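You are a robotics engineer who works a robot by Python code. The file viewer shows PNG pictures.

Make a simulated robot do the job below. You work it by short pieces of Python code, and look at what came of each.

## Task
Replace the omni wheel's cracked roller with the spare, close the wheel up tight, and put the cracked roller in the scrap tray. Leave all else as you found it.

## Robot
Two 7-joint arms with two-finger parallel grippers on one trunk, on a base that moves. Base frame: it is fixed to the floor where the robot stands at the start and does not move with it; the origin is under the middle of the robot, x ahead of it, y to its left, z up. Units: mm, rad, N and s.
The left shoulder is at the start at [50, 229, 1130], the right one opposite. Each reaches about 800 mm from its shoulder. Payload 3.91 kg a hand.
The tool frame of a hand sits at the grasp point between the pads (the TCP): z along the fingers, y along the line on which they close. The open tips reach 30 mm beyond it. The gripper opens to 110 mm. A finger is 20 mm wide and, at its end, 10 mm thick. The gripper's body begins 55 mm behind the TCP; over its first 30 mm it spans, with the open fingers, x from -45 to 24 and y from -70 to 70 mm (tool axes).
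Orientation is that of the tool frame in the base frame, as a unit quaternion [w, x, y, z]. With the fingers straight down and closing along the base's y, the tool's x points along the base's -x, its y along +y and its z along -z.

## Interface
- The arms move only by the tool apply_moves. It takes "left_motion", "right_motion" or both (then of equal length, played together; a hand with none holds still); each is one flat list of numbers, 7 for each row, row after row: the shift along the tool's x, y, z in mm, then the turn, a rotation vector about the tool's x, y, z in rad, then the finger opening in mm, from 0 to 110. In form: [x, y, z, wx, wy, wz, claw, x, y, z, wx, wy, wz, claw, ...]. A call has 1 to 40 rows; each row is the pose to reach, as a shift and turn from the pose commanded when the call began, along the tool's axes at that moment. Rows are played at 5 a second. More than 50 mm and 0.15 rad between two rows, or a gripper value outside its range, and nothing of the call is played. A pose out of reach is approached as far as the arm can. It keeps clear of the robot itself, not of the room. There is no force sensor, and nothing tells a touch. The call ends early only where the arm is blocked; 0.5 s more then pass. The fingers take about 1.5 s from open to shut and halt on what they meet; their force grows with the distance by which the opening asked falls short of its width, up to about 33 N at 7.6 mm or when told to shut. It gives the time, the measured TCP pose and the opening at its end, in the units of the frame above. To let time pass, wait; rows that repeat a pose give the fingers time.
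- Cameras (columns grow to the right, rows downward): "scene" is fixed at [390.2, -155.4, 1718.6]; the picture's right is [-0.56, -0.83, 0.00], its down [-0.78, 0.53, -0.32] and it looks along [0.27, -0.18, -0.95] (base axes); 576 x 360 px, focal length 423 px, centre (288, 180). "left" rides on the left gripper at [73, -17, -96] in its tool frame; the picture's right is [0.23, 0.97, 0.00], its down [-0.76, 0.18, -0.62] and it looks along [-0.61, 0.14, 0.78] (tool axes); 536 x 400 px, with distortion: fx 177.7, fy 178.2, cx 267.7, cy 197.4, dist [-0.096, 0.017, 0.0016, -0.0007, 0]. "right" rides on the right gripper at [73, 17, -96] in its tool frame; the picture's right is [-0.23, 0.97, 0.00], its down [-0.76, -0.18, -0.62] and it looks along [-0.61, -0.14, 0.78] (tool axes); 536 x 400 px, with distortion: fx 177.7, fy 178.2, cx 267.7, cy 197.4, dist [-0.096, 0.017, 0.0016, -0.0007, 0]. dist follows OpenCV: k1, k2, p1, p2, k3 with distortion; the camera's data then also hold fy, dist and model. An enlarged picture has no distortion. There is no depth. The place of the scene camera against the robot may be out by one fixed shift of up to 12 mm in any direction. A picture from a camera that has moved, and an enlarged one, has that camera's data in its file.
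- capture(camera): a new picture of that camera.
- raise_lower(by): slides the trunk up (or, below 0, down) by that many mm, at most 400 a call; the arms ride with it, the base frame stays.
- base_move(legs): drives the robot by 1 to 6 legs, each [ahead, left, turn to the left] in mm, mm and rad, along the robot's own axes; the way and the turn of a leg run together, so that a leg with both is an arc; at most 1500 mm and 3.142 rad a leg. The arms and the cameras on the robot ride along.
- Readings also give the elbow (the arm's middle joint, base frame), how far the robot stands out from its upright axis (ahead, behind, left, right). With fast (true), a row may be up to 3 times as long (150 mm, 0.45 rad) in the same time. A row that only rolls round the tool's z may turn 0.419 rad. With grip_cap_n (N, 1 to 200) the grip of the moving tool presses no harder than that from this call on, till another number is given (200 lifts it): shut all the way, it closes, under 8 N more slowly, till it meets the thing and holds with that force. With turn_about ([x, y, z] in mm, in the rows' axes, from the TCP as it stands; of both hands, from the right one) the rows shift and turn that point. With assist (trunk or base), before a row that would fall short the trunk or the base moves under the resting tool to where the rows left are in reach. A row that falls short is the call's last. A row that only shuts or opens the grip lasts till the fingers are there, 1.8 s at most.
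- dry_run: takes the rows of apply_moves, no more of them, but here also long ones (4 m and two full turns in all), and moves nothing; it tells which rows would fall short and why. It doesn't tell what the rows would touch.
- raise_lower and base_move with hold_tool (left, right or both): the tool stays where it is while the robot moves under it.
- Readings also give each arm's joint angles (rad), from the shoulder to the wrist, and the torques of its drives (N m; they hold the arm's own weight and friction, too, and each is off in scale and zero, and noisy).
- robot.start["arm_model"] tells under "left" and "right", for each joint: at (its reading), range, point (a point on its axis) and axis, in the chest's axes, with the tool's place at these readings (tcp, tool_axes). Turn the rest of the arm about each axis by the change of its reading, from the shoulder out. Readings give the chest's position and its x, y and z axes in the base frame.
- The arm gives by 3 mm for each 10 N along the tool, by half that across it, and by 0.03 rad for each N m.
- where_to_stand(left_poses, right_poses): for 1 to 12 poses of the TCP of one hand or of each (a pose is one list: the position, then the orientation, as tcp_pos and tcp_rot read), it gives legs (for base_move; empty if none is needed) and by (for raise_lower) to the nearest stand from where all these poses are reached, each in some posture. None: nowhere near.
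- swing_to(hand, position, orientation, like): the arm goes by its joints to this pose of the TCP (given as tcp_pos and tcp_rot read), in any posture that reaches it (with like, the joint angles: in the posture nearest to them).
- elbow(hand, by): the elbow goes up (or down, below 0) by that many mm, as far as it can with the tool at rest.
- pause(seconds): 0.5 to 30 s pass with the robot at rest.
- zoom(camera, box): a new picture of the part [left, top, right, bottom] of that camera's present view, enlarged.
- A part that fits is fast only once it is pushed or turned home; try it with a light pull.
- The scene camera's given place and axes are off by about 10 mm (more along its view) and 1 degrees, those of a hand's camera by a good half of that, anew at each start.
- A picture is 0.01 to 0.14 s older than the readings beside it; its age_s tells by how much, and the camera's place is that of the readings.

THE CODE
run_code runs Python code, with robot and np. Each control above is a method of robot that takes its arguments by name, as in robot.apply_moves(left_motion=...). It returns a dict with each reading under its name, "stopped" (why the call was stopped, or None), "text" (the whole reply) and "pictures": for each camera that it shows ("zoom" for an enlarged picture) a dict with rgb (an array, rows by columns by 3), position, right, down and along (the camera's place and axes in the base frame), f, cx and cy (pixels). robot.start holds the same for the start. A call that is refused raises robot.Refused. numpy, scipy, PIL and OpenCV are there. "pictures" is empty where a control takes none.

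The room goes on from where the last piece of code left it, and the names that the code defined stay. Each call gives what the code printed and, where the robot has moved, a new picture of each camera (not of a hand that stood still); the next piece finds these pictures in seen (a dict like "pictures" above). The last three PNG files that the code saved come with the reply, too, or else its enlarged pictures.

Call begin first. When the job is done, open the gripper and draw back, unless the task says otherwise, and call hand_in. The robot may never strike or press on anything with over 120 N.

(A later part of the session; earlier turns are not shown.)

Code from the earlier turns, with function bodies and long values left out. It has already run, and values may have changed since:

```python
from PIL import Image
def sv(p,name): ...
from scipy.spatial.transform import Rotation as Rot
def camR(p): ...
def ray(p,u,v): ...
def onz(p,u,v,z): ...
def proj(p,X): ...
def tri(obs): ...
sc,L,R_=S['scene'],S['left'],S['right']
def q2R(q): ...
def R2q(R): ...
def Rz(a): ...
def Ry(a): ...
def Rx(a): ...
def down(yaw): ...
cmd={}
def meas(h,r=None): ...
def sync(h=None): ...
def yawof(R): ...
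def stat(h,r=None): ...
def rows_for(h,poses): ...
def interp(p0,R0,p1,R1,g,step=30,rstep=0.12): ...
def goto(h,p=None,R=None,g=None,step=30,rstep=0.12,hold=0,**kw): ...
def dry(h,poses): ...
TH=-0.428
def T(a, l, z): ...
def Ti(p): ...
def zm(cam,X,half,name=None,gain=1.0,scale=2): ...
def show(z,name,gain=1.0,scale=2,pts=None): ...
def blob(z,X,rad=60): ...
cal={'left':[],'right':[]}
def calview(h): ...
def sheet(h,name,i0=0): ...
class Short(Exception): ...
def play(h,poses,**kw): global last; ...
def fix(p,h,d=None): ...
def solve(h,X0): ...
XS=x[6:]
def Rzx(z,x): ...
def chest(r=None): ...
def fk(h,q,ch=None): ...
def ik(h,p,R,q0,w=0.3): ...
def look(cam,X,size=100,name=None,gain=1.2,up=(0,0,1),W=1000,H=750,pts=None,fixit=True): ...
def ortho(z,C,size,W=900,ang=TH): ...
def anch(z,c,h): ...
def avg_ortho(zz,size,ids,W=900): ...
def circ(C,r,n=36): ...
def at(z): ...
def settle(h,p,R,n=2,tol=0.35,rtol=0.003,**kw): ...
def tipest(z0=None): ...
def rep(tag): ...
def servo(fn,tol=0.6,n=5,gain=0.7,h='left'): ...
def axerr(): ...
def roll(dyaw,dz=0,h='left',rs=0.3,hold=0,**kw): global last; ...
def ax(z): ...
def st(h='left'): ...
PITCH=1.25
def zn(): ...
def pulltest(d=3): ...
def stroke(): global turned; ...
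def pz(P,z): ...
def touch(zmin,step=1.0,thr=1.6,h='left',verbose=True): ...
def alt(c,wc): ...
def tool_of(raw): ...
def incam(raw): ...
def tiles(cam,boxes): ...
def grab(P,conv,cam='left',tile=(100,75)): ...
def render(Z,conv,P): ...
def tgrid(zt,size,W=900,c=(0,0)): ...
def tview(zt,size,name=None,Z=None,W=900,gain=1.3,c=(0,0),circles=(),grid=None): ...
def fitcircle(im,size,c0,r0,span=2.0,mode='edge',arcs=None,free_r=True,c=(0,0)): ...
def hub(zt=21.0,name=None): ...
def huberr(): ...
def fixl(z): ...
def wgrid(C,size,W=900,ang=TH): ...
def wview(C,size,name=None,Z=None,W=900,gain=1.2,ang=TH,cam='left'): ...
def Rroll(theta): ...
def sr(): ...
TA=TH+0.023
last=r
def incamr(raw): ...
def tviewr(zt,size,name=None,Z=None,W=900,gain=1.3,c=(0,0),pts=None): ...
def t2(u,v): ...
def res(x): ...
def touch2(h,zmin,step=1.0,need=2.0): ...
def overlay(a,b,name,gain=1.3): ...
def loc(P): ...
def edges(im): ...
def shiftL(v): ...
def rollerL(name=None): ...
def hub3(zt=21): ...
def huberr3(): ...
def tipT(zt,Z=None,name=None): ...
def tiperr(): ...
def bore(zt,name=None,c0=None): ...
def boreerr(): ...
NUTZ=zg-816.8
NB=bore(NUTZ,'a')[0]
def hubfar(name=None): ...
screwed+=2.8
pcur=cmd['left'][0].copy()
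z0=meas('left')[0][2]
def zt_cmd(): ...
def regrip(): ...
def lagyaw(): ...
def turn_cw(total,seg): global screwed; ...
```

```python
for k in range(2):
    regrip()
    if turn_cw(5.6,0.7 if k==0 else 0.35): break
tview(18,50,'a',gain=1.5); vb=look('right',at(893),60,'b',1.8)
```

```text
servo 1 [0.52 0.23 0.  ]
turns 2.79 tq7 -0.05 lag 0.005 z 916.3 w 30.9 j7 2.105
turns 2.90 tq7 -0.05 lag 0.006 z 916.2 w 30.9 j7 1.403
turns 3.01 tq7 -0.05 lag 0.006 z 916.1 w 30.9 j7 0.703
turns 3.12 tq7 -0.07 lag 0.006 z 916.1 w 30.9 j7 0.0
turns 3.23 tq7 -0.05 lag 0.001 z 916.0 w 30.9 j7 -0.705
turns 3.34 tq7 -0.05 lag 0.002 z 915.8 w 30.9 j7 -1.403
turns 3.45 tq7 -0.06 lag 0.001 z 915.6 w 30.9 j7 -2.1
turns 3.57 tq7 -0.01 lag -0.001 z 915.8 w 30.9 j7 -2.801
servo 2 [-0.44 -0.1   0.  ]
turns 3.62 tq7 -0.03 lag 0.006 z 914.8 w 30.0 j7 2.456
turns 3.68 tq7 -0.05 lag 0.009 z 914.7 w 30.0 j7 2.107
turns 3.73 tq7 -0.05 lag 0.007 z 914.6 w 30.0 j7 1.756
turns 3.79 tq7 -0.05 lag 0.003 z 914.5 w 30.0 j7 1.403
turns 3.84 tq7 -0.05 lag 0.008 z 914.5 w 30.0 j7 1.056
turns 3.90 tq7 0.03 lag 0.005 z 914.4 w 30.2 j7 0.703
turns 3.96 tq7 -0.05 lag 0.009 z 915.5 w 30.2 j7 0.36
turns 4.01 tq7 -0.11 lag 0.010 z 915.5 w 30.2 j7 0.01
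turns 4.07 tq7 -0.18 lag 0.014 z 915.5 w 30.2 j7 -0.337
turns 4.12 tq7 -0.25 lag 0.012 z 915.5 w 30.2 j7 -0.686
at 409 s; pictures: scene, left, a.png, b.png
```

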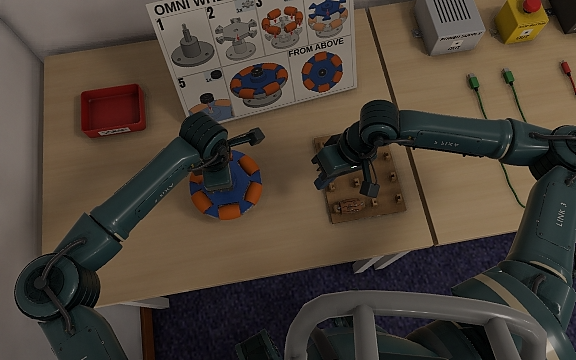

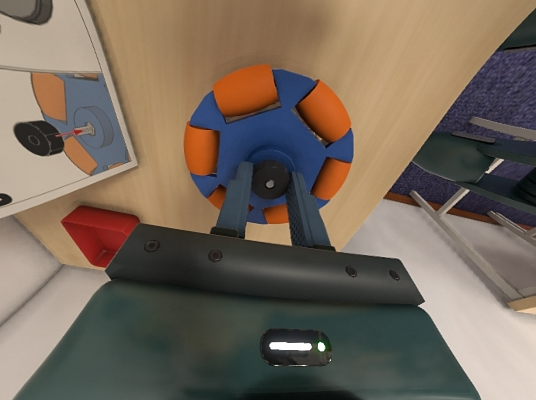

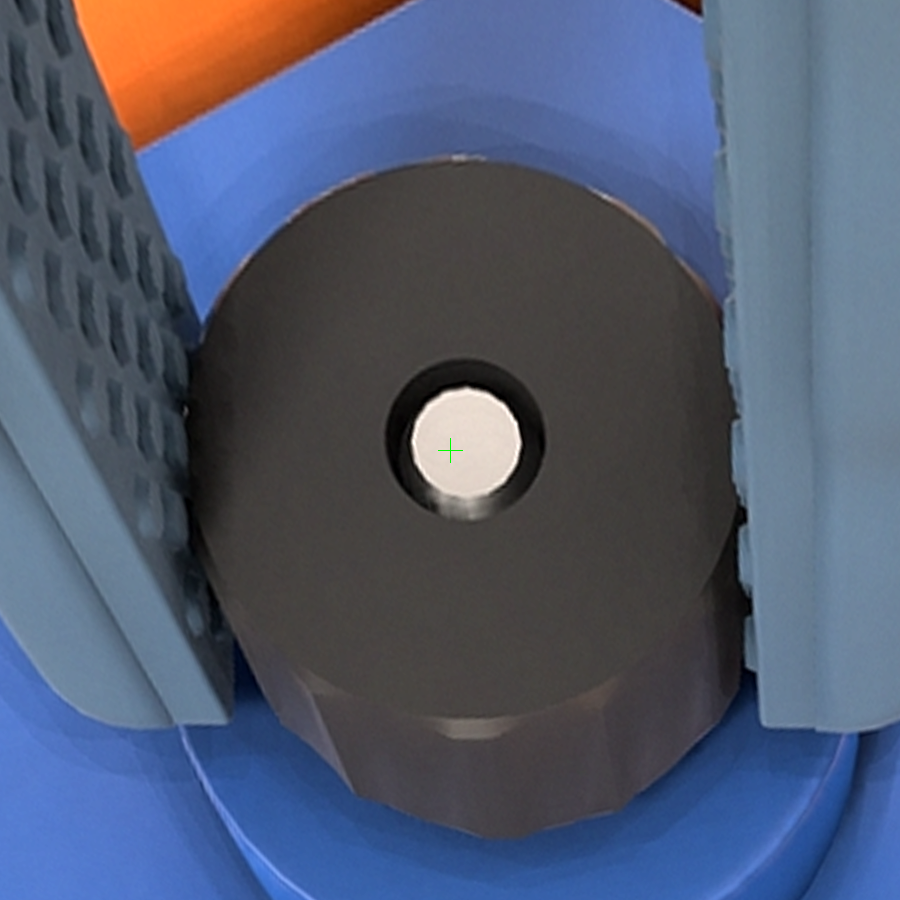

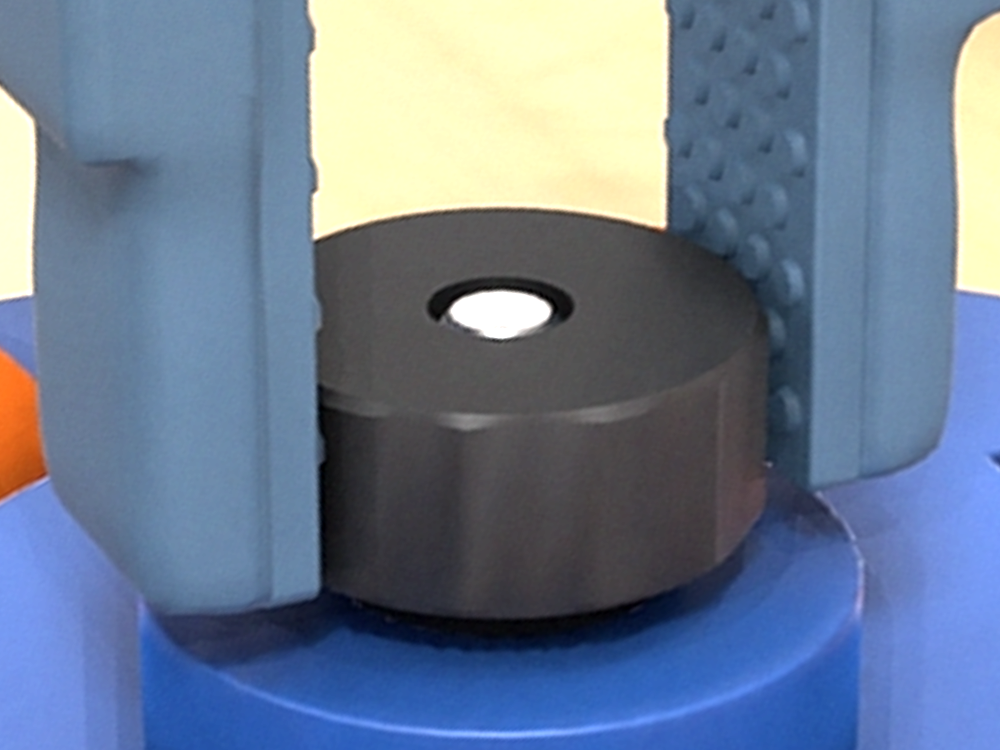

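```python
ims=[]
for i in range(9):
    screwed+=0.2; roll(-0.2,0,rs=0.1,hold=1)
    im,_=tview(18,44,W=400); ims.append(np.clip(im*1.8,0,255).astype(np.uint8))
    tq=last['left_joint torques'][6]
    print('turns %.2f'%(screwed/2/np.pi),'tq7',tq,'lag %.3f'%lagyaw(),'w',last['left_gripper_width'],'j7',last['left_joint angles'][6])
    if tq<-0.6: break
while len(ims)%3: ims.append(ims[0]*0)
Image.fromarray(np.vstack([np.hstack(ims[i:i+3]) for i in range(0,len(ims),3)])).save('a.png')
```

```text
turns 4.15 tq7 -0.3 lag 0.016 w 30.1 j7 -0.883
turns 4.19 tq7 -0.35 lag 0.019 w 30.1 j7 -1.079
turns 4.22 tq7 -0.39 lag 0.017 w 30.1 j7 -1.279
turns 4.25 tq7 -0.4 lag 0.017 w 30.1 j7 -1.48
turns 4.28 tq7 -0.41 lag 0.025 w 30.1 j7 -1.672
turns 4.31 tq7 -0.48 lag 0.027 w 30.2 j7 -1.871
turns 4.34 tq7 -0.49 lag 0.023 w 30.5 j7 -2.075
turns 4.38 tq7 -0.31 lag 0.016 w 30.9 j7 -2.278
turns 4.41 tq7 -0.27 lag 0.015 w 30.2 j7 -2.478
at 416 s; pictures: scene, left, a.png
```

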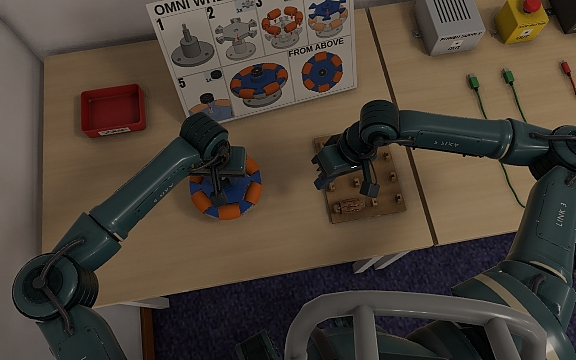

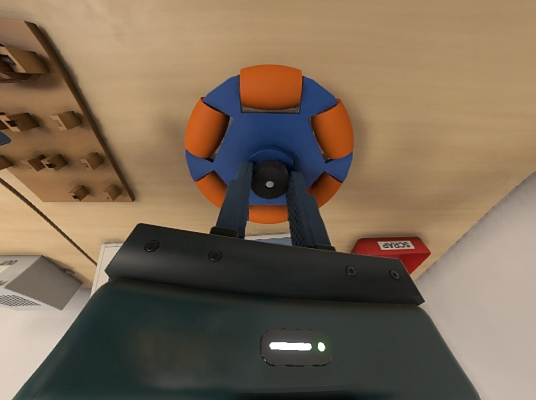

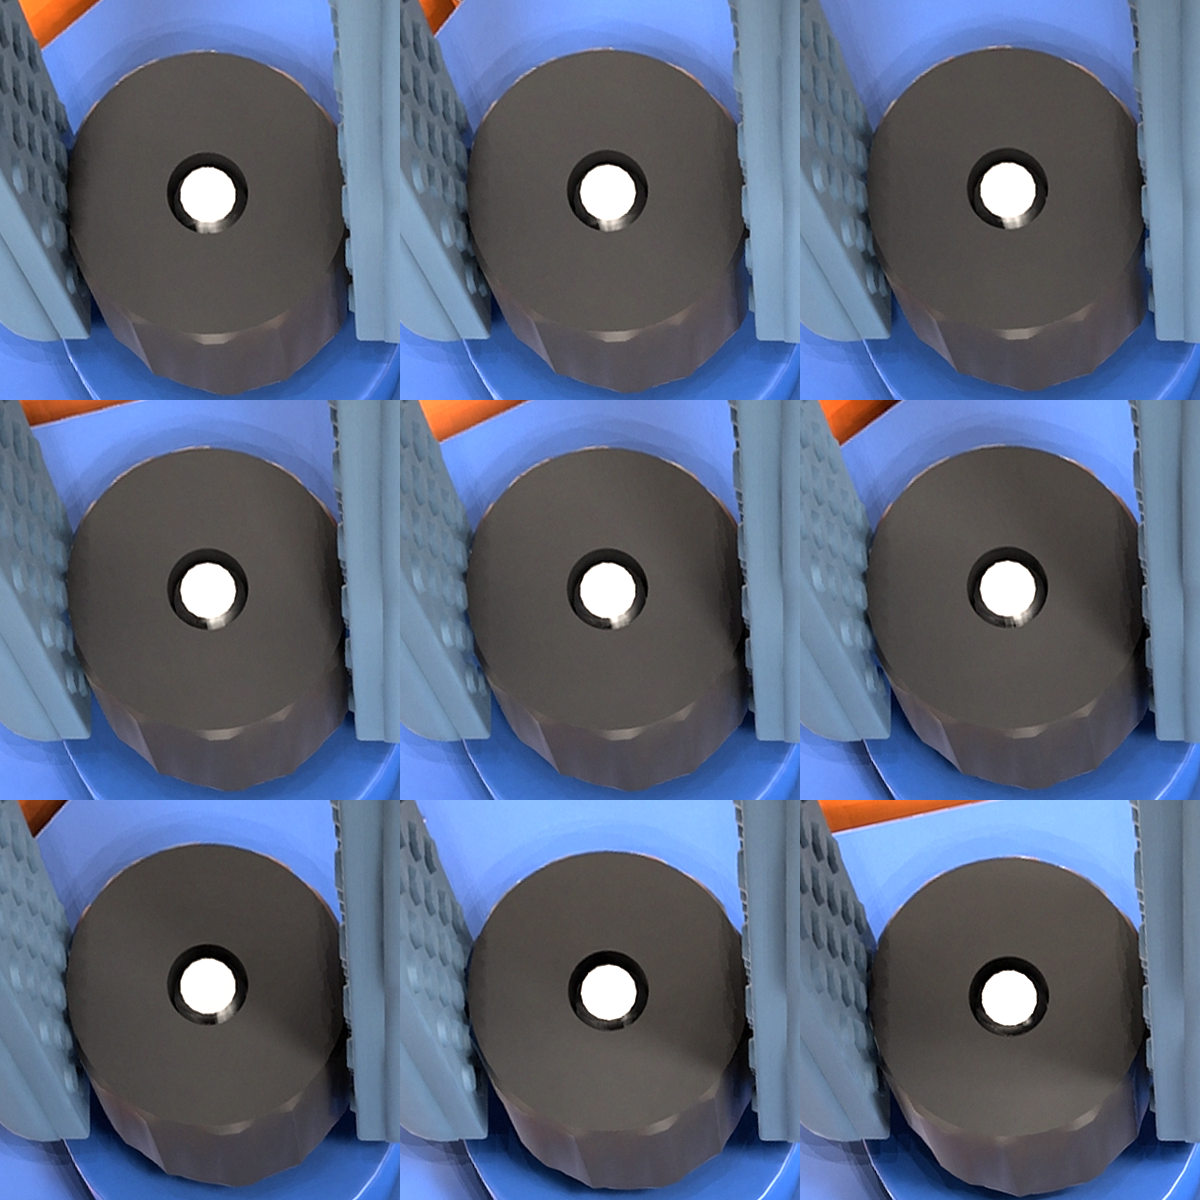

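```python
goto('left',g=44,hold=1); goto('left',pz(cmd['left'][0],967),down(TH),step=10,rstep=0.1); st()
def depth_from(z,c=None):
    q=fix(z,'left'); b=blob(z,XS); C=onz(q,*b[1],897)
    im=ortho(q,C,24,600,ang=0)
    t,_=fitcircle(im,24,(0,0),3.0,0.6); bo,_=fitcircle(np.clip(im.astype(np.float32)*4,0,255),24,(0,0),4.45,0.6)
    # ortho: fit x = image down = -base x ; fit y = image left = +base y
    off=np.array([-(t[0]-bo[0]),t[1]-bo[1]]); d=C-q['position']; hv=d[:2]/-d[2]
    return round(float(-(off@hv)/(hv@hv)),2),t[2].round(2),bo[2].round(2)
print('before',[depth_from(cal['left'][i]['z']) for i in (2,3,5,6,8,9,13)])
print('now',depth_from(zm('left',XS,36)))
goto('left',pz(cmd['left'][0],975)+T(-35,0,0),hold=1); print('now',depth_from(zm('left',XS,36)))
vb=look('right',at(885),70,'a',2.2); vb=look('right',at(865),190,'b'); wview(at(869),190,'c');
```

```text
t 418.8 rel axis [ -0.52   0.07 969.8 ] yaw-TH 0.003 tilt [0. 0.] err [-0.51  3.05  2.8 ] w 44.5 j7 -2.292 tq [14.0, 0.26, 7.36, -0.22, 0.02, 0.05, 0.01] elb [ 519.  326. 1160.]
before [(0.35, np.float64(3.01), np.float64(4.43)), (0.34, np.float64(3.03), np.float64(4.43)), (0.37, np.float64(3.03), np.float64(4.45)), (0.36, np.float64(3.01), np.float64(4.41)), (0.32, np.float64(3.0), np.float64(4.4)), (0.34, np.float64(3.03), np.float64(4.45)), (0.34, np.float64(3.05), np.float64(4.46))]
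now (0.21, np.float64(3.01), np.float64(4.42))
now (0.2, np.float64(3.05), np.float64(4.44))
at 420 s; pictures: scene, left, a.png, b.png, c.png
```

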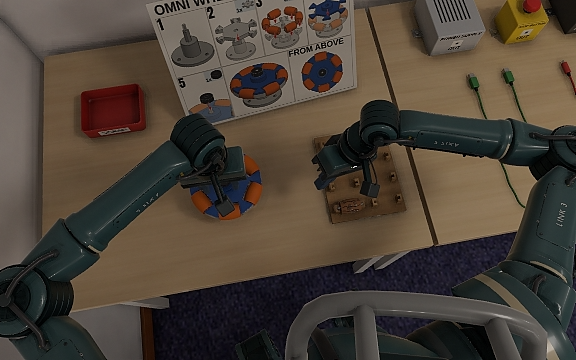

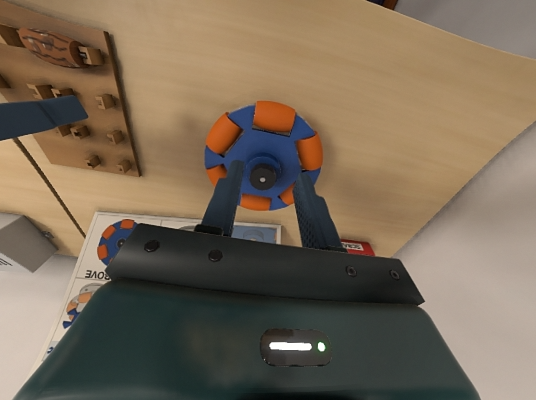

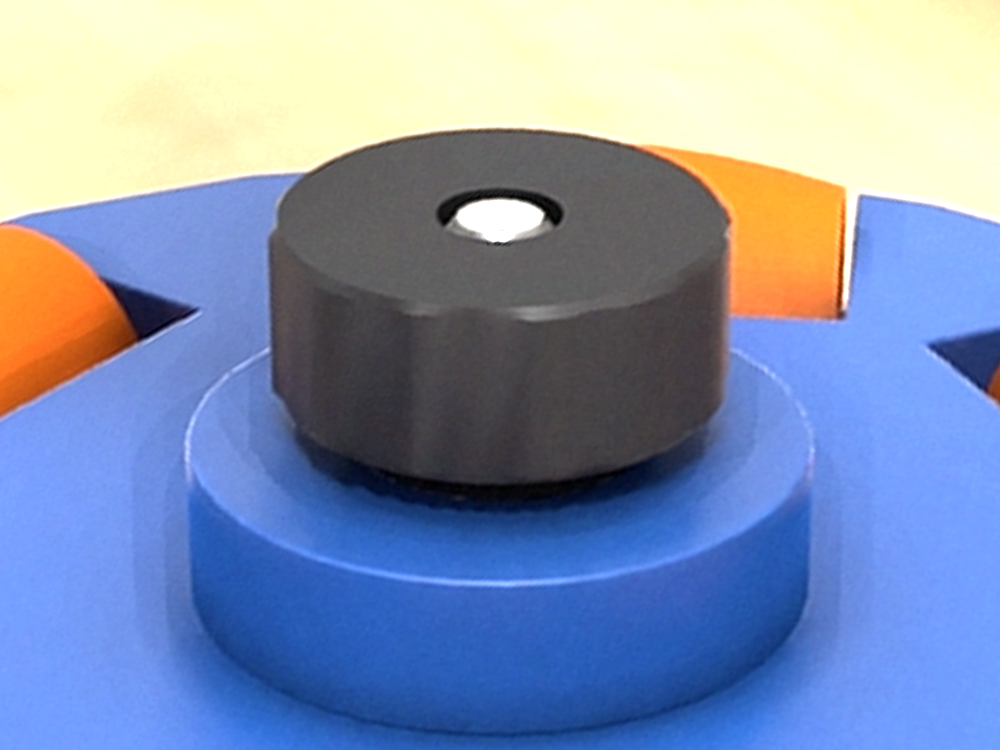

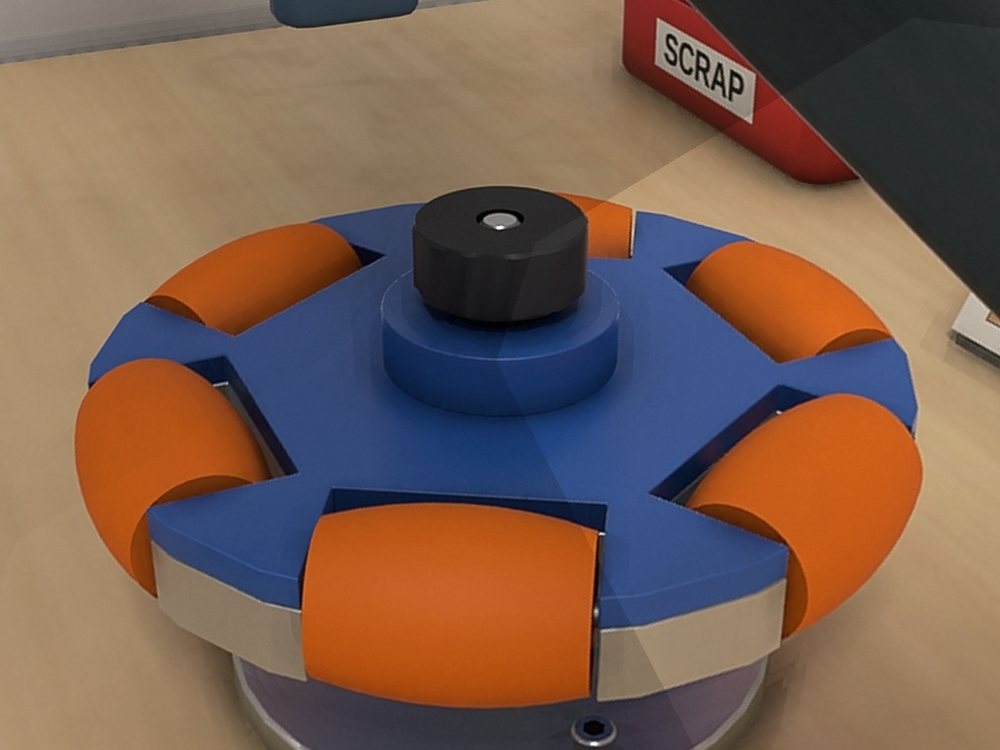

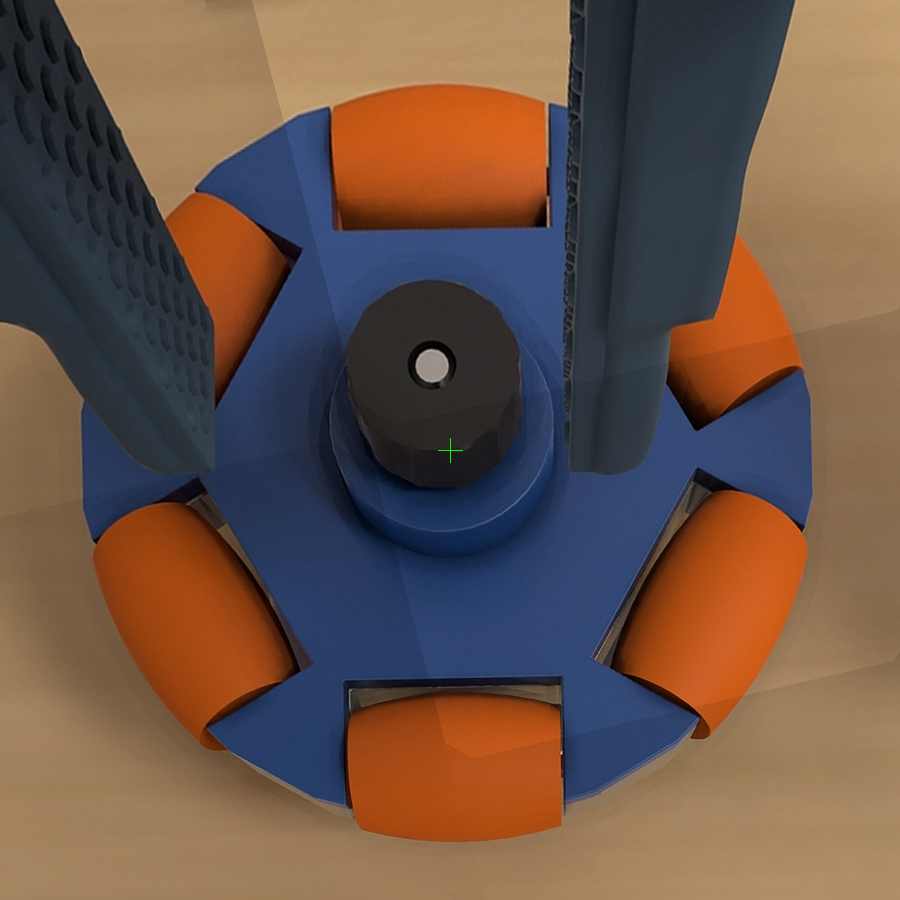

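```python
goto('right',T(660,-160,1010),down(TH+0.1)); goto('right',T(640,-380,1040),down(TH+0.0)); sr()
goto('left',T(640,114,1000),down(TH+0.3),g=42)
r=robot.base_move(legs=[[0,0,-0.38],[40,4,0]]); last=r; sync(); print(r['text'])
print(Ti([*r['robot x, y, heading'][:2],0]),r['robot x, y, heading'][2]-TH,Ti(r['left_tcp_pos']),Ti(r['right_tcp_pos']))
```

```text
t 423.5 R pos [ 641.32 -381.09 1038.5 ] err [ 1.32 -1.09 -1.5 ] [ 0.005 -0.003  0.005] w 0.3 j [1.576, 1.758, -1.26, 2.222, -1.374, 1.817, -2.377] tq [2.12, -0.16, 3.73, -1.03] elb [ 419. -569. 1151.]
time_s: 427.1
left_tcp_pos: [633.8, -331.9, 1000.7]
left_tcp_rot: [0.002, 0.251, 0.968, -0.001]
left_gripper_width: 42.3
left_joint angles: [1.688, 0.466, -1.557, 1.843, -1.457, 1.606, -1.737]
left_joint torques: [12.39, -0.3, 7.44, -0.92, 0.12, 0.07, -0.02]
left_elbow: [715.9, -42.2, 1177.7]
right_tcp_pos: [276.7, -676.3, 1038.2]
right_tcp_rot: [0.0, 0.393, 0.92, 0.001]
right_gripper_width: 0.3
right_joint angles: [1.574, 1.756, -1.26, 2.222, -1.375, 1.819, -2.374]
right_joint torques: [2.68, 0.35, 4.09, -1.58, -0.17, 0.12, 0.05]
right_elbow: [-11.8, -643.4, 1150.9]
trunk travel left (down, up): [-364.0, 139.0]
robot x, y, heading: [251.9, -174.1, -0.532]
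stands out: [457.0, 295.0, 405.0, 599.0]
chest position: [249.8, -176.0, 1144.7]
chest axes: [[0.8612, -0.5082, -0.0005], [0.5082, 0.8612, 0.0], [0.0005, -0.0003, 1.0]]
[301.439 -53.844   0.   ] -0.10400000000000004 [ 714.386  -38.902 1000.7  ] [ 532.441 -500.451 1038.2  ]
at 427 s; pictures: scene, right, left
```

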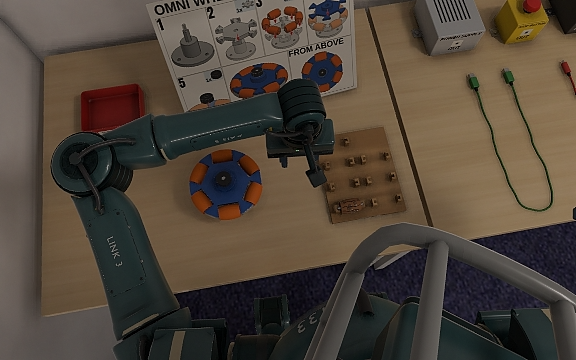

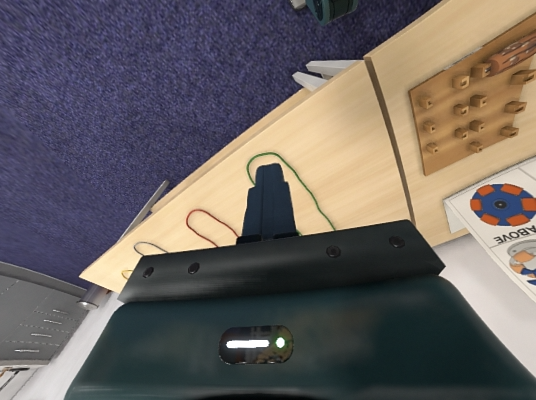

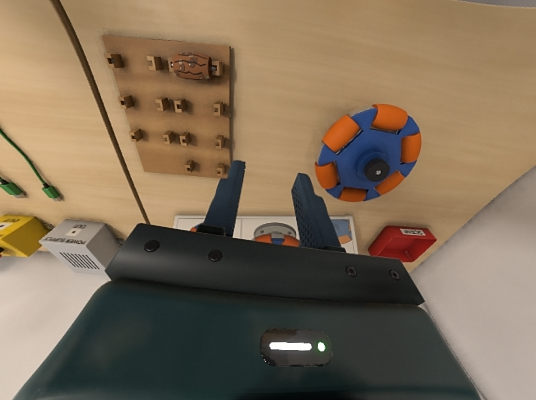

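```python
trayZ=[]
im,Z=wview(T(970,358,830),220,'b'); trayZ.append(Z)
P=wgrid(T(970,358,830),220); Image.fromarray(np.clip(render([robot.zoom(camera='scene',box=[60,65,170,150])['pictures']['zoom']],lambda z:z,P)*1.3,0,255).astype(np.uint8)).save('c.png')
Rl=down(TA+np.pi/2)
CK=T(652.3,-146.5,0)
dry('left',interp(*cmd['left'],pz(CK,900),Rl,42,40,0.14)+[(pz(CK,851),Rl,42)])
goto('left',pz(CK,930),Rl); goto('left',pz(CK,880),step=12,hold=1); st()
tview(meas('left')[0][2]-825.5,90,'a');
```

```text
every row is in reach
t 431.6 rel axis [ -78.23 -261.81  879.1 ] yaw-TH 1.593 tilt [-0.002  0.004] err [ 1.09 -0.36 -0.9 ] w 42.3 j7 0.188 tq [11.78, -0.7, 7.53, 0.34, 0.02, 0.01, 0.01] elb [ 684.  148. 1122.]
at 432 s; pictures: scene, left, b.png, c.png, a.png
```

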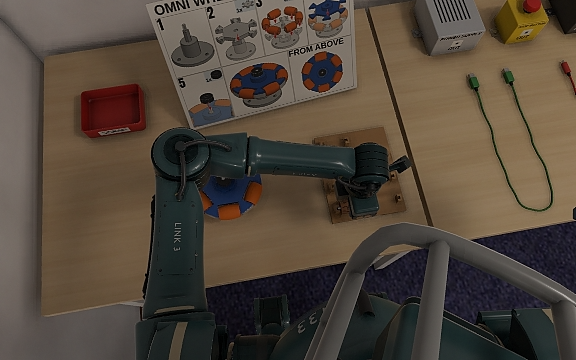

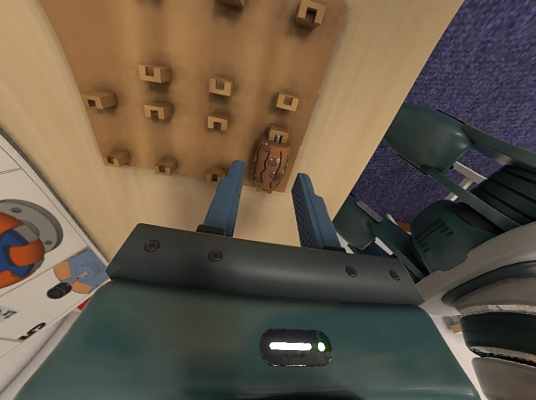

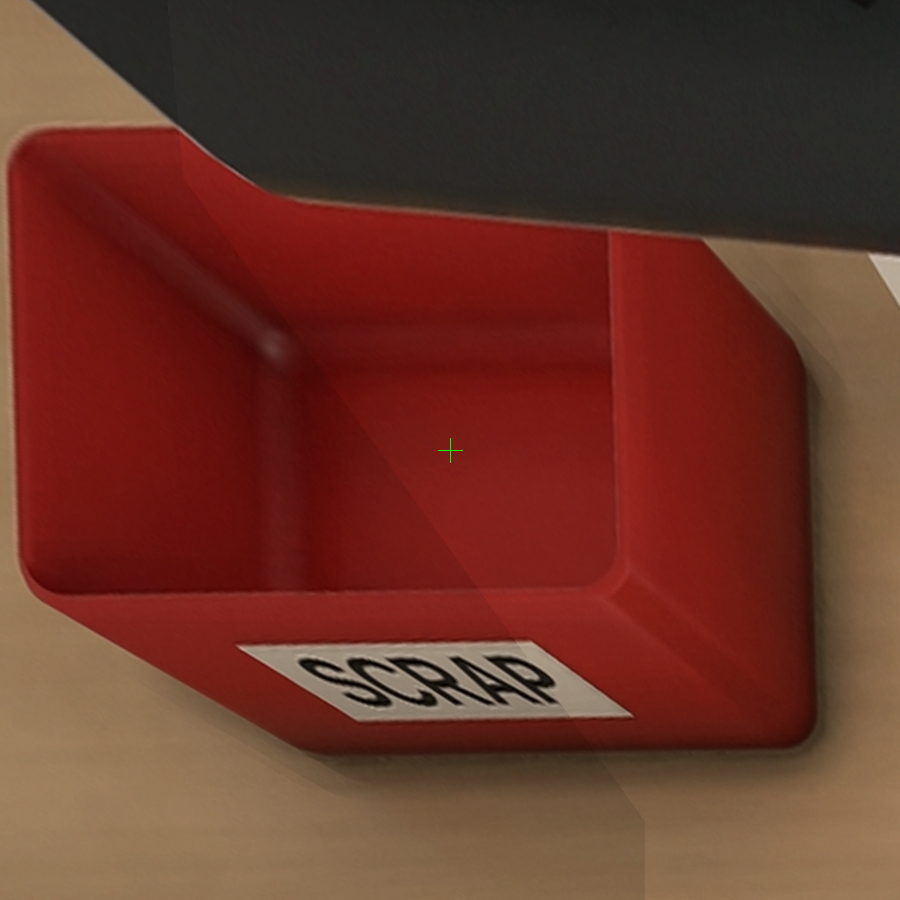

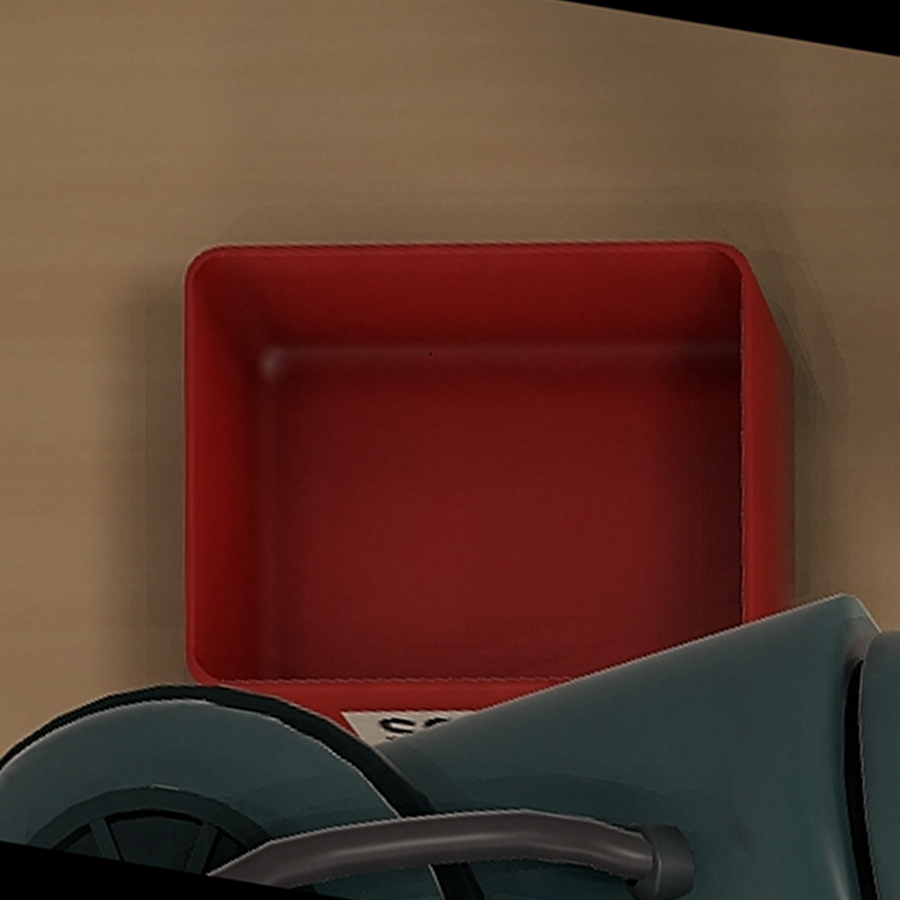

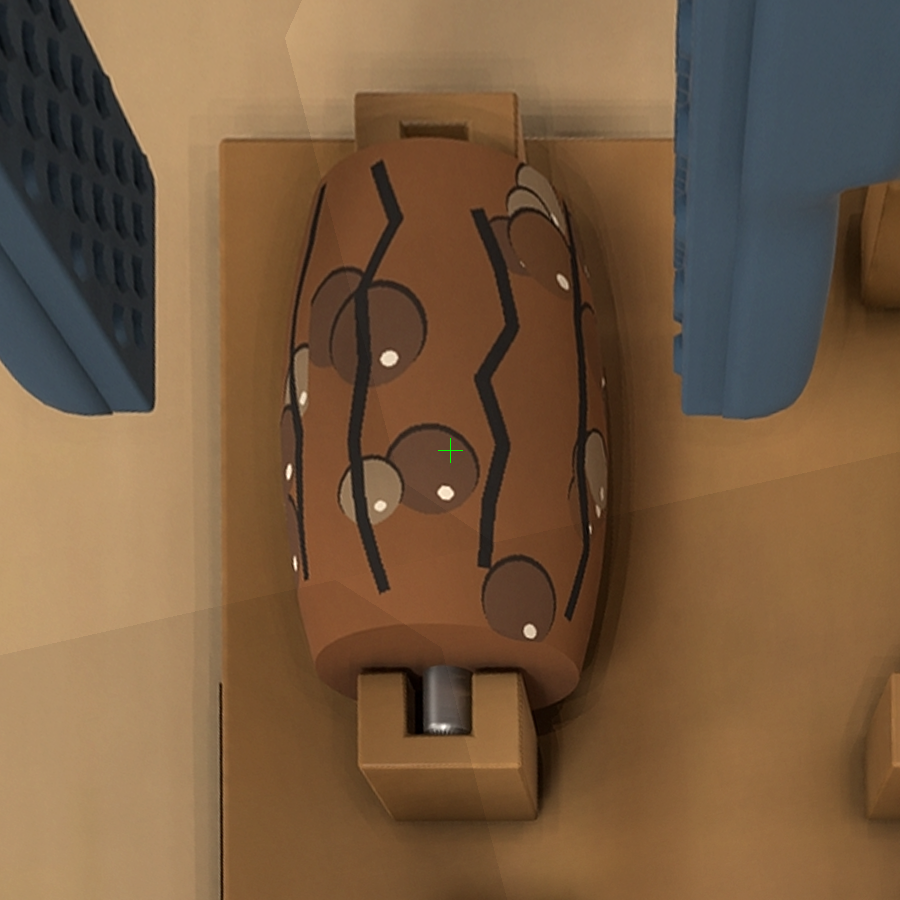

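```python
goto('left',pz(cmd['left'][0]+Rl@[0.3,1.3,0],850),step=5,hold=1); st()
goto('left',g=0,hold=3,grip_cap_n=22); st()
p1=cmd['left'][0].copy()
goto('left',p1+[0,0,8],step=1.5); goto('left',p1+[0,0,24],step=4); goto('left',pz(p1,990),step=25); st()
tview(24,90,'a')
# rim corners of the tray from both views
def wp(u,v): return T(970-(v-450)*220/900,358-(u-450)*220/900,830)
cl=fix(trayZ[0][0],'left')['position']; cs=sc['position']
def tri2(A,B):
    M=np.zeros((3,3));b=np.zeros(3)
    for o,p in (A,B):
        d=(p-o)/np.linalg.norm(p-o); K=np.eye(3)-np.outer(d,d); M+=K;b+=K@o
    return np.linalg.solve(M,b)
for a_,b_ in [((8,130),(186,247)),((20,597),(188,684)),((622,588),(746,675))]:
    print(Ti(tri2((cl,wp(*a_)),(cs,wp(*b_)))))
Rtray=Rz(TA)@Ry(-np.radians(20))@down(np.pi/2); print(Ti(Rtray[:,2]))
ps=[];p0,R0=cmd['left']
for p,R in [(T(760,200,1000),Rl),(T(920,342,930),Rtray),(T(952,342,845),Rtray)]:
    ps+=interp(p0,R0,p,R,0,45,0.14); p0,R0=p,R
dry('left',ps)
```

```text
t 433.4 rel axis [ -79.79 -262.74  850.3 ] yaw-TH 1.593 tilt [-0.002  0.004] err [ 0.83 -0.96  0.3 ] w 42.3 j7 0.188 tq [11.73, -1.01, 7.28, 0.4, 0.01, 0.05, 0.0] elb [ 680.  144. 1109.]
t 435.0 rel axis [ -79.88 -262.78  850.3 ] yaw-TH 1.593 tilt [-0.002  0.004] err [ 0.74 -1.    0.3 ] w 30.7 j7 0.188 tq [12.09, -0.89, 7.45, 0.56, 0.07, 0.08, -0.01] elb [ 680.  144. 1109.]
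t 439.1 rel axis [ -79.41 -262.13  991.8 ] yaw-TH 1.593 tilt [-0.003  0.002] err [ 1.21 -0.34  1.8 ] w 30.7 j7 0.188 tq [12.34, 0.48, 7.82, -0.61, 0.05, 0.11, 0.02] elb [ 680.  152. 1179.]
[1001.148  408.674  859.618]
[900.189 409.045 857.76 ]
[901.361 276.257 858.841]
[ 0.342  0.008 -0.94 ]
every row is in reach
at 439 s; pictures: scene, left, a.png
```

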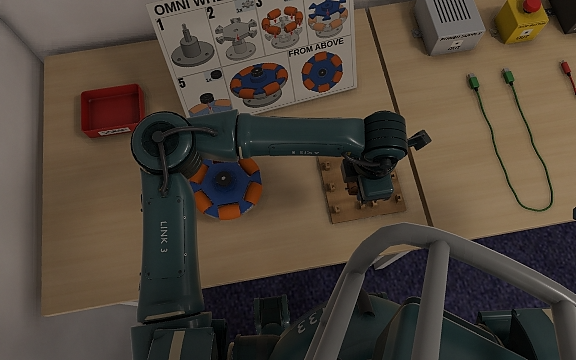

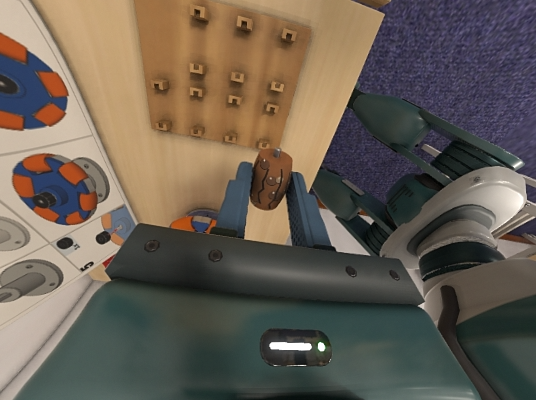

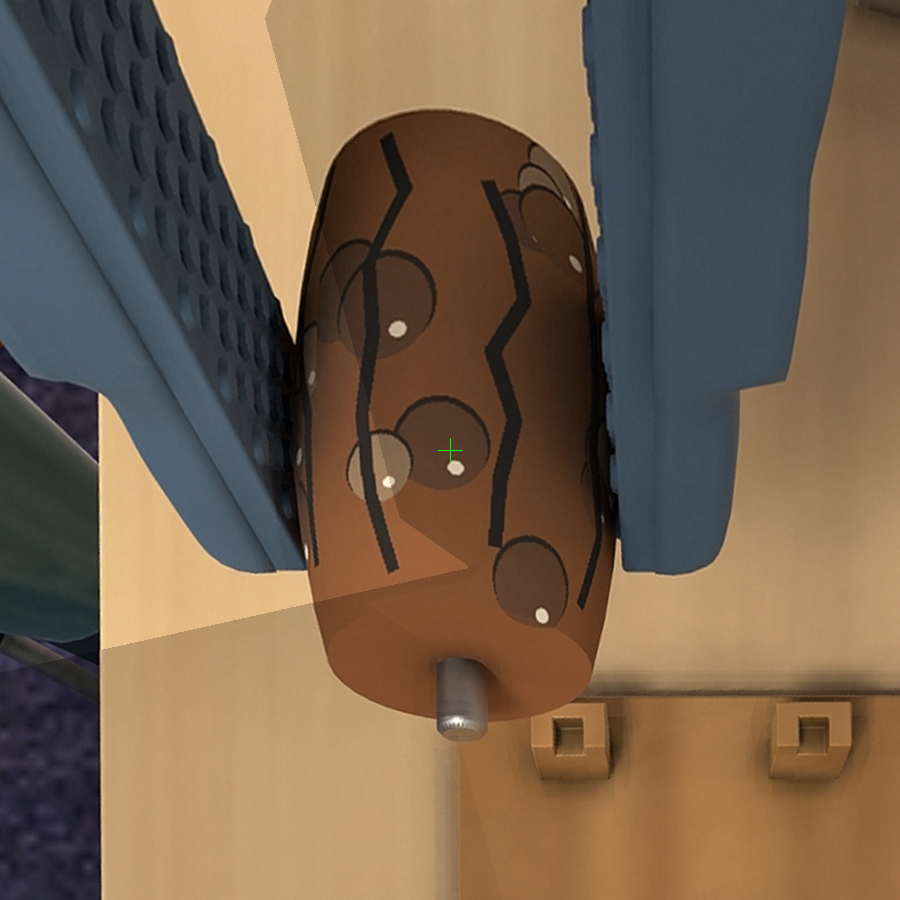

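```python
Rtray=Rz(TA)@Ry(-np.radians(12))@down(np.pi/2)
ps=[];p0,R0=cmd['left']
for p,R in [(T(720,270,990),Rl),(T(850,342,970),Rtray),(T(935,342,925),Rtray),(T(950,342,845),Rtray)]:
    ps+=interp(p0,R0,p,R,0,45,0.14); p0,R0=p,R
dry('left',ps)
goto('left',T(720,270,990),Rl); st(); goto('left',T(850,342,970),Rtray); st(); goto('left',T(935,342,925),Rtray,step=15,hold=1); st()
im,Z=wview(T(950,342,855),200,'a'); trayZ.append(Z); wview(T(950,342,855),200,'b',Z=trayZ[0]);
```

```text
every row is in reach
t 442.5 rel axis [ -9.28 154.45 991.3 ] yaw-TH 1.593 tilt [-0.002  0.004] err [ 2.34 -0.59  1.3 ] w 30.7 j7 -0.808 tq [7.66, -0.91, 7.32, -0.45, -0.04, 0.13, -0.05] elb [ 486.  453. 1152.]
t 444.5 rel axis [119.72 227.05 971.4 ] yaw-TH 1.592 tilt [0.207 0.004] err [1.34 0.   1.4 ] w 30.7 j7 -1.155 tq [10.62, -0.58, 8.03, -0.44, 0.07, -0.02, -0.02] elb [ 525.  435. 1149.]
t 446.5 rel axis [203.62 228.17 926.7 ] yaw-TH 1.592 tilt [0.207 0.004] err [0.25 1.13 1.7 ] w 30.7 j7 -1.347 tq [13.74, 0.46, 6.57, 0.11, -0.05, -0.16, 0.03] elb [ 598.  381. 1132.]
at 446 s; pictures: scene, left, a.png, b.png
```

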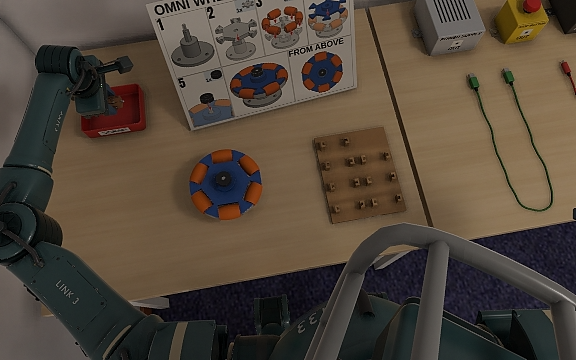

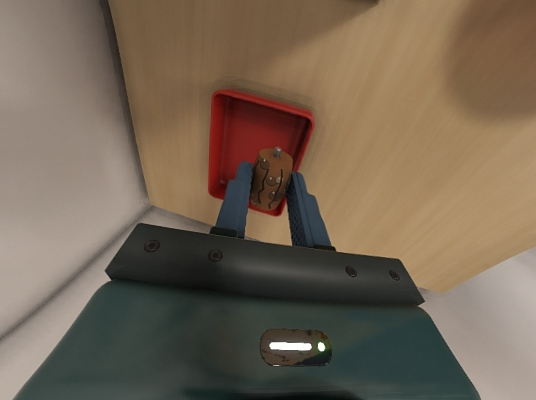

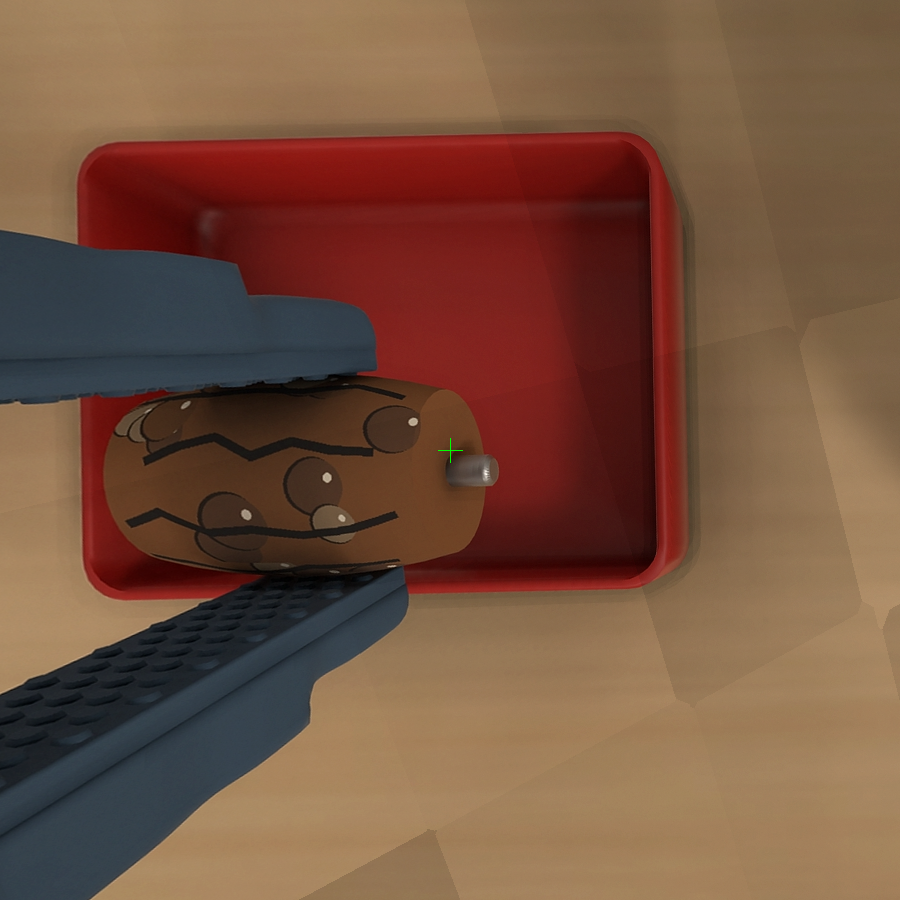

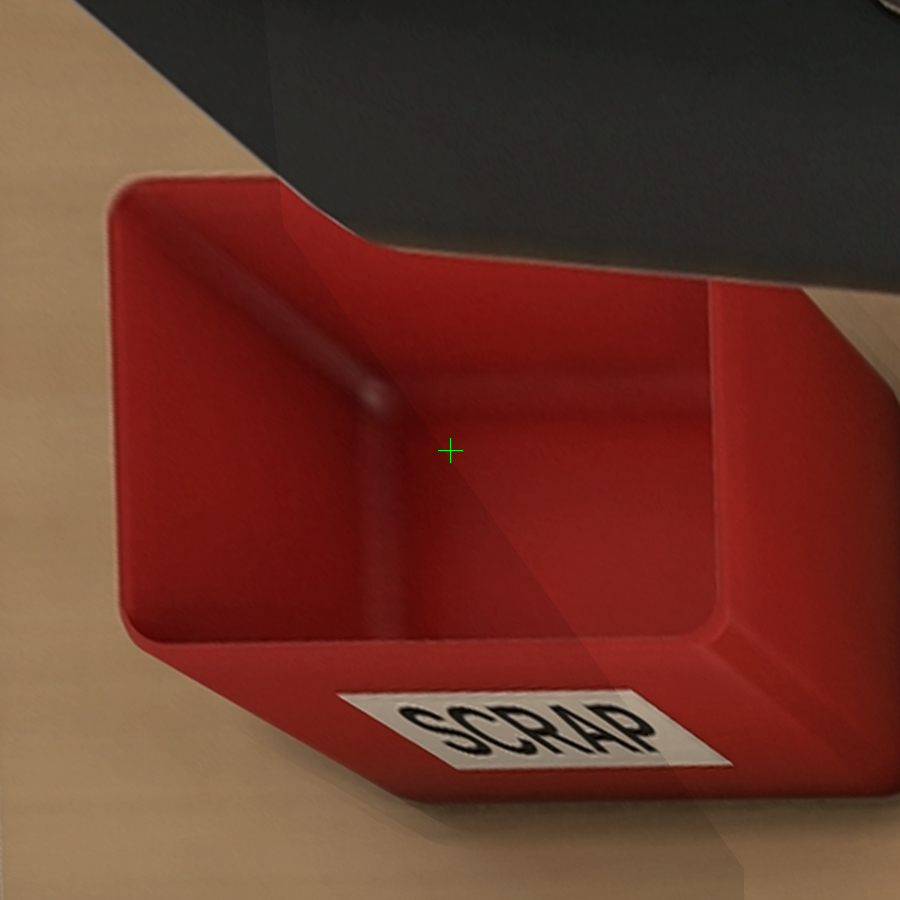

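```python
Rtray=Rz(TA)@Ry(-np.radians(15))@down(np.pi/2)
PT=T(966,356,842)
dry('left',interp(*cmd['left'],PT-60*Rtray[:,2],Rtray,0,20)+[(PT-30*Rtray[:,2],Rtray,0),(PT,Rtray,0),(PT-[0,0,4],Rtray,0)])
goto('left',PT-60*Rtray[:,2],Rtray,step=12); goto('left',PT-20*Rtray[:,2],step=8,hold=1); st()
wview(T(970,360,846),180,'a');
```

```text
every row is in reach
t 449.1 rel axis [230.11 240.47 862.5 ] yaw-TH 1.589 tilt [0.258 0.004] err [ 0.9  -0.45  1.18] w 30.7 j7 -1.475 tq [14.4, 1.34, 5.67, -0.04, 0.06, -0.11, 0.01] elb [ 619.  355. 1102.]
at 449 s; pictures: scene, left, a.png
```

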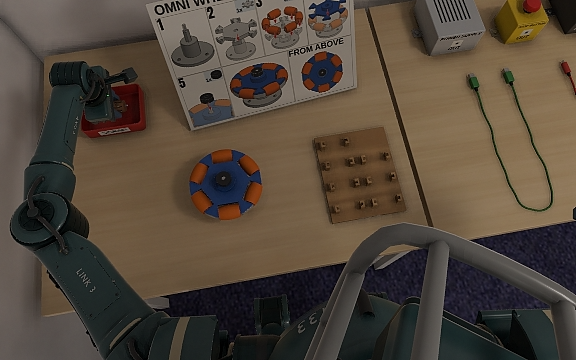

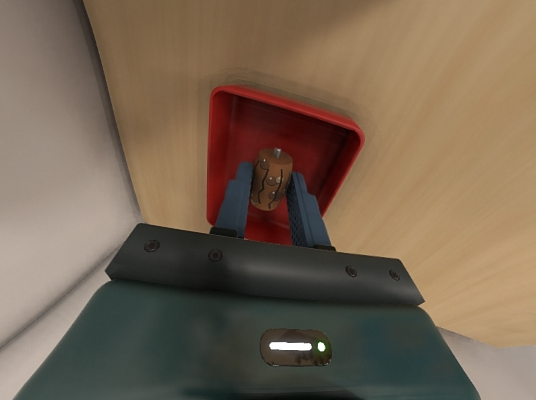

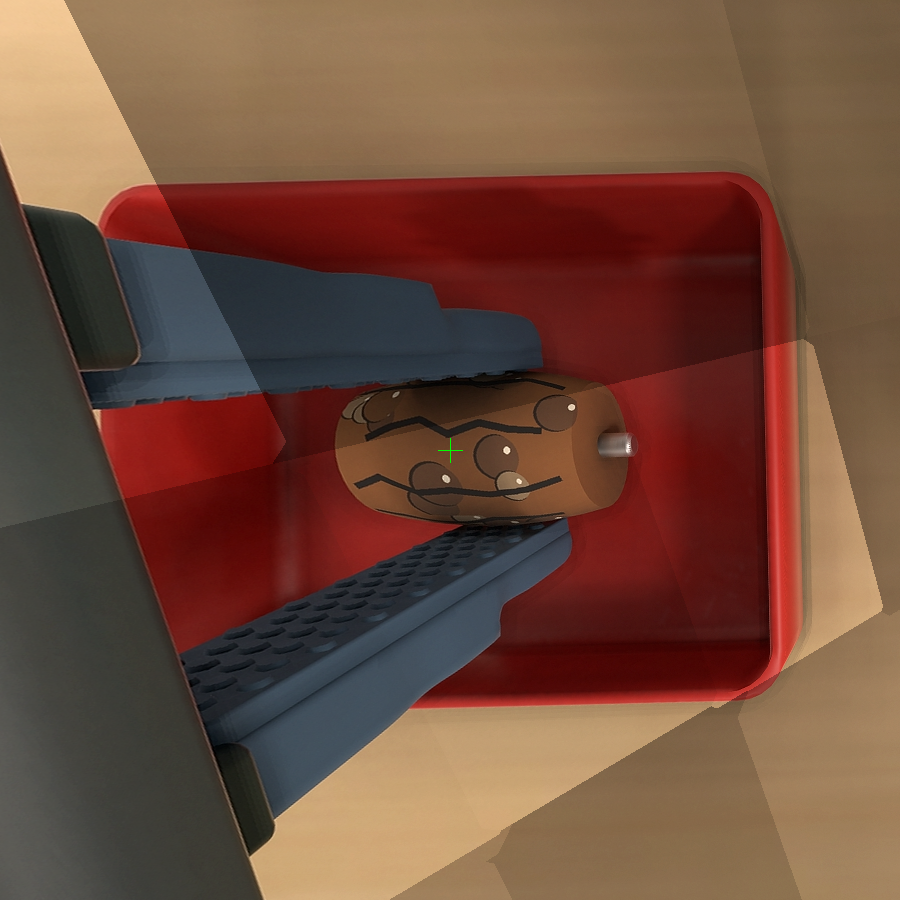

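```python
goto('left',cmd['left'][0]+T(2,2,-13),step=4,hold=1); t0=last['left_joint torques'][0]; b0=meas('left')[0][2]-cmd['left'][0][2]
for i in range(12):
    goto('left',cmd['left'][0]-[0,0,1.2],hold=1)
    lag=meas('left')[0][2]-cmd['left'][0][2]-b0; tq=last['left_joint torques'][0]
    print(round(cmd['left'][0][2],1),meas('left')[0][2],round(lag,1),tq)
    if (lag>1.2 and tq<t0-1.1) or lag>3: break
```

```text
847.1 848.7 -0.4 14.17
845.9 847.9 0.0 13.83
844.7 846.0 -0.7 13.75
843.5 844.4 -1.1 14.19
842.3 844.8 0.5 13.4
841.1 844.8 1.7 12.98
at 453 s; pictures: scene, left
```

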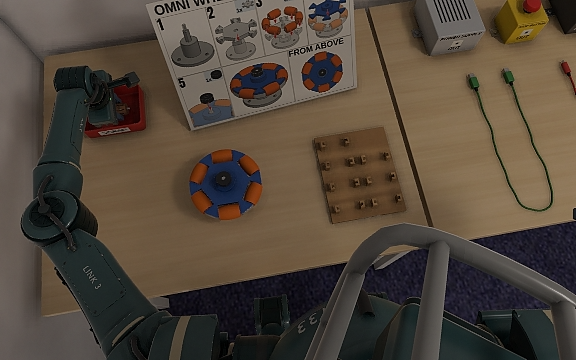

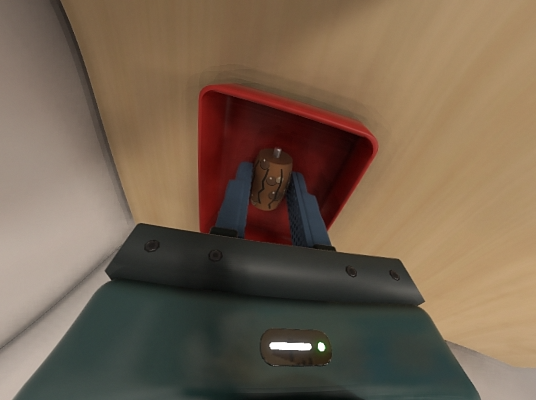

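```python
goto('left',cmd['left'][0]+[0,0,1.8],hold=1); goto('left',g=39,hold=3)
goto('left',cmd['left'][0]-30*Rtray[:,2],step=6); goto('left',cmd['left'][0]-80*Rtray[:,2],step=20); st()
last=robot.pause(seconds=2)
wview(T(970,360,820),200,'a')
goto('left',T(880,320,1010),Rl); st()
goto('left',T(790,220,1040),Rl,g=110,grip_cap_n=200); st()
goto('right',g=110,hold=1)
last=robot.pause(seconds=2)
wview(at(869),200,'b')
now=robot.capture(camera='scene')['pictures']['scene']['rgb']
Image.fromarray(np.vstack([sc['rgb'],now])).resize((864,1080),Image.LANCZOS).save('c.png')
```

```text
t 457.8 rel axis [204.41 241.39 950.9 ] yaw-TH 1.589 tilt [0.259 0.006] err [ 1.67 -0.88  1.73] w 38.5 j7 -1.351 tq [12.64, -0.74, 7.0, -0.69, 0.07, -0.07, -0.02] elb [ 589.  388. 1143.]
t 460.9 rel axis [ 150.6   204.42 1011.7 ] yaw-TH 1.593 tilt [0.001 0.006] err [ 2.22 -0.62  1.7 ] w 38.5 j7 -1.248 tq [12.71, -1.39, 6.94, -0.49, 0.21, 0.13, -0.03] elb [ 592.  387. 1171.]
t 462.4 rel axis [  59.09  104.31 1041.3 ] yaw-TH 1.593 tilt [0.007 0.003] err [ 0.72 -0.73  1.3 ] w 110.2 j7 -0.778 tq [10.57, -1.19, 7.77, -0.94, 0.22, 0.1, -0.01] elb [ 562.  411. 1182.]
at 466 s; pictures: scene, right, left, a.png, b.png, c.png
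```

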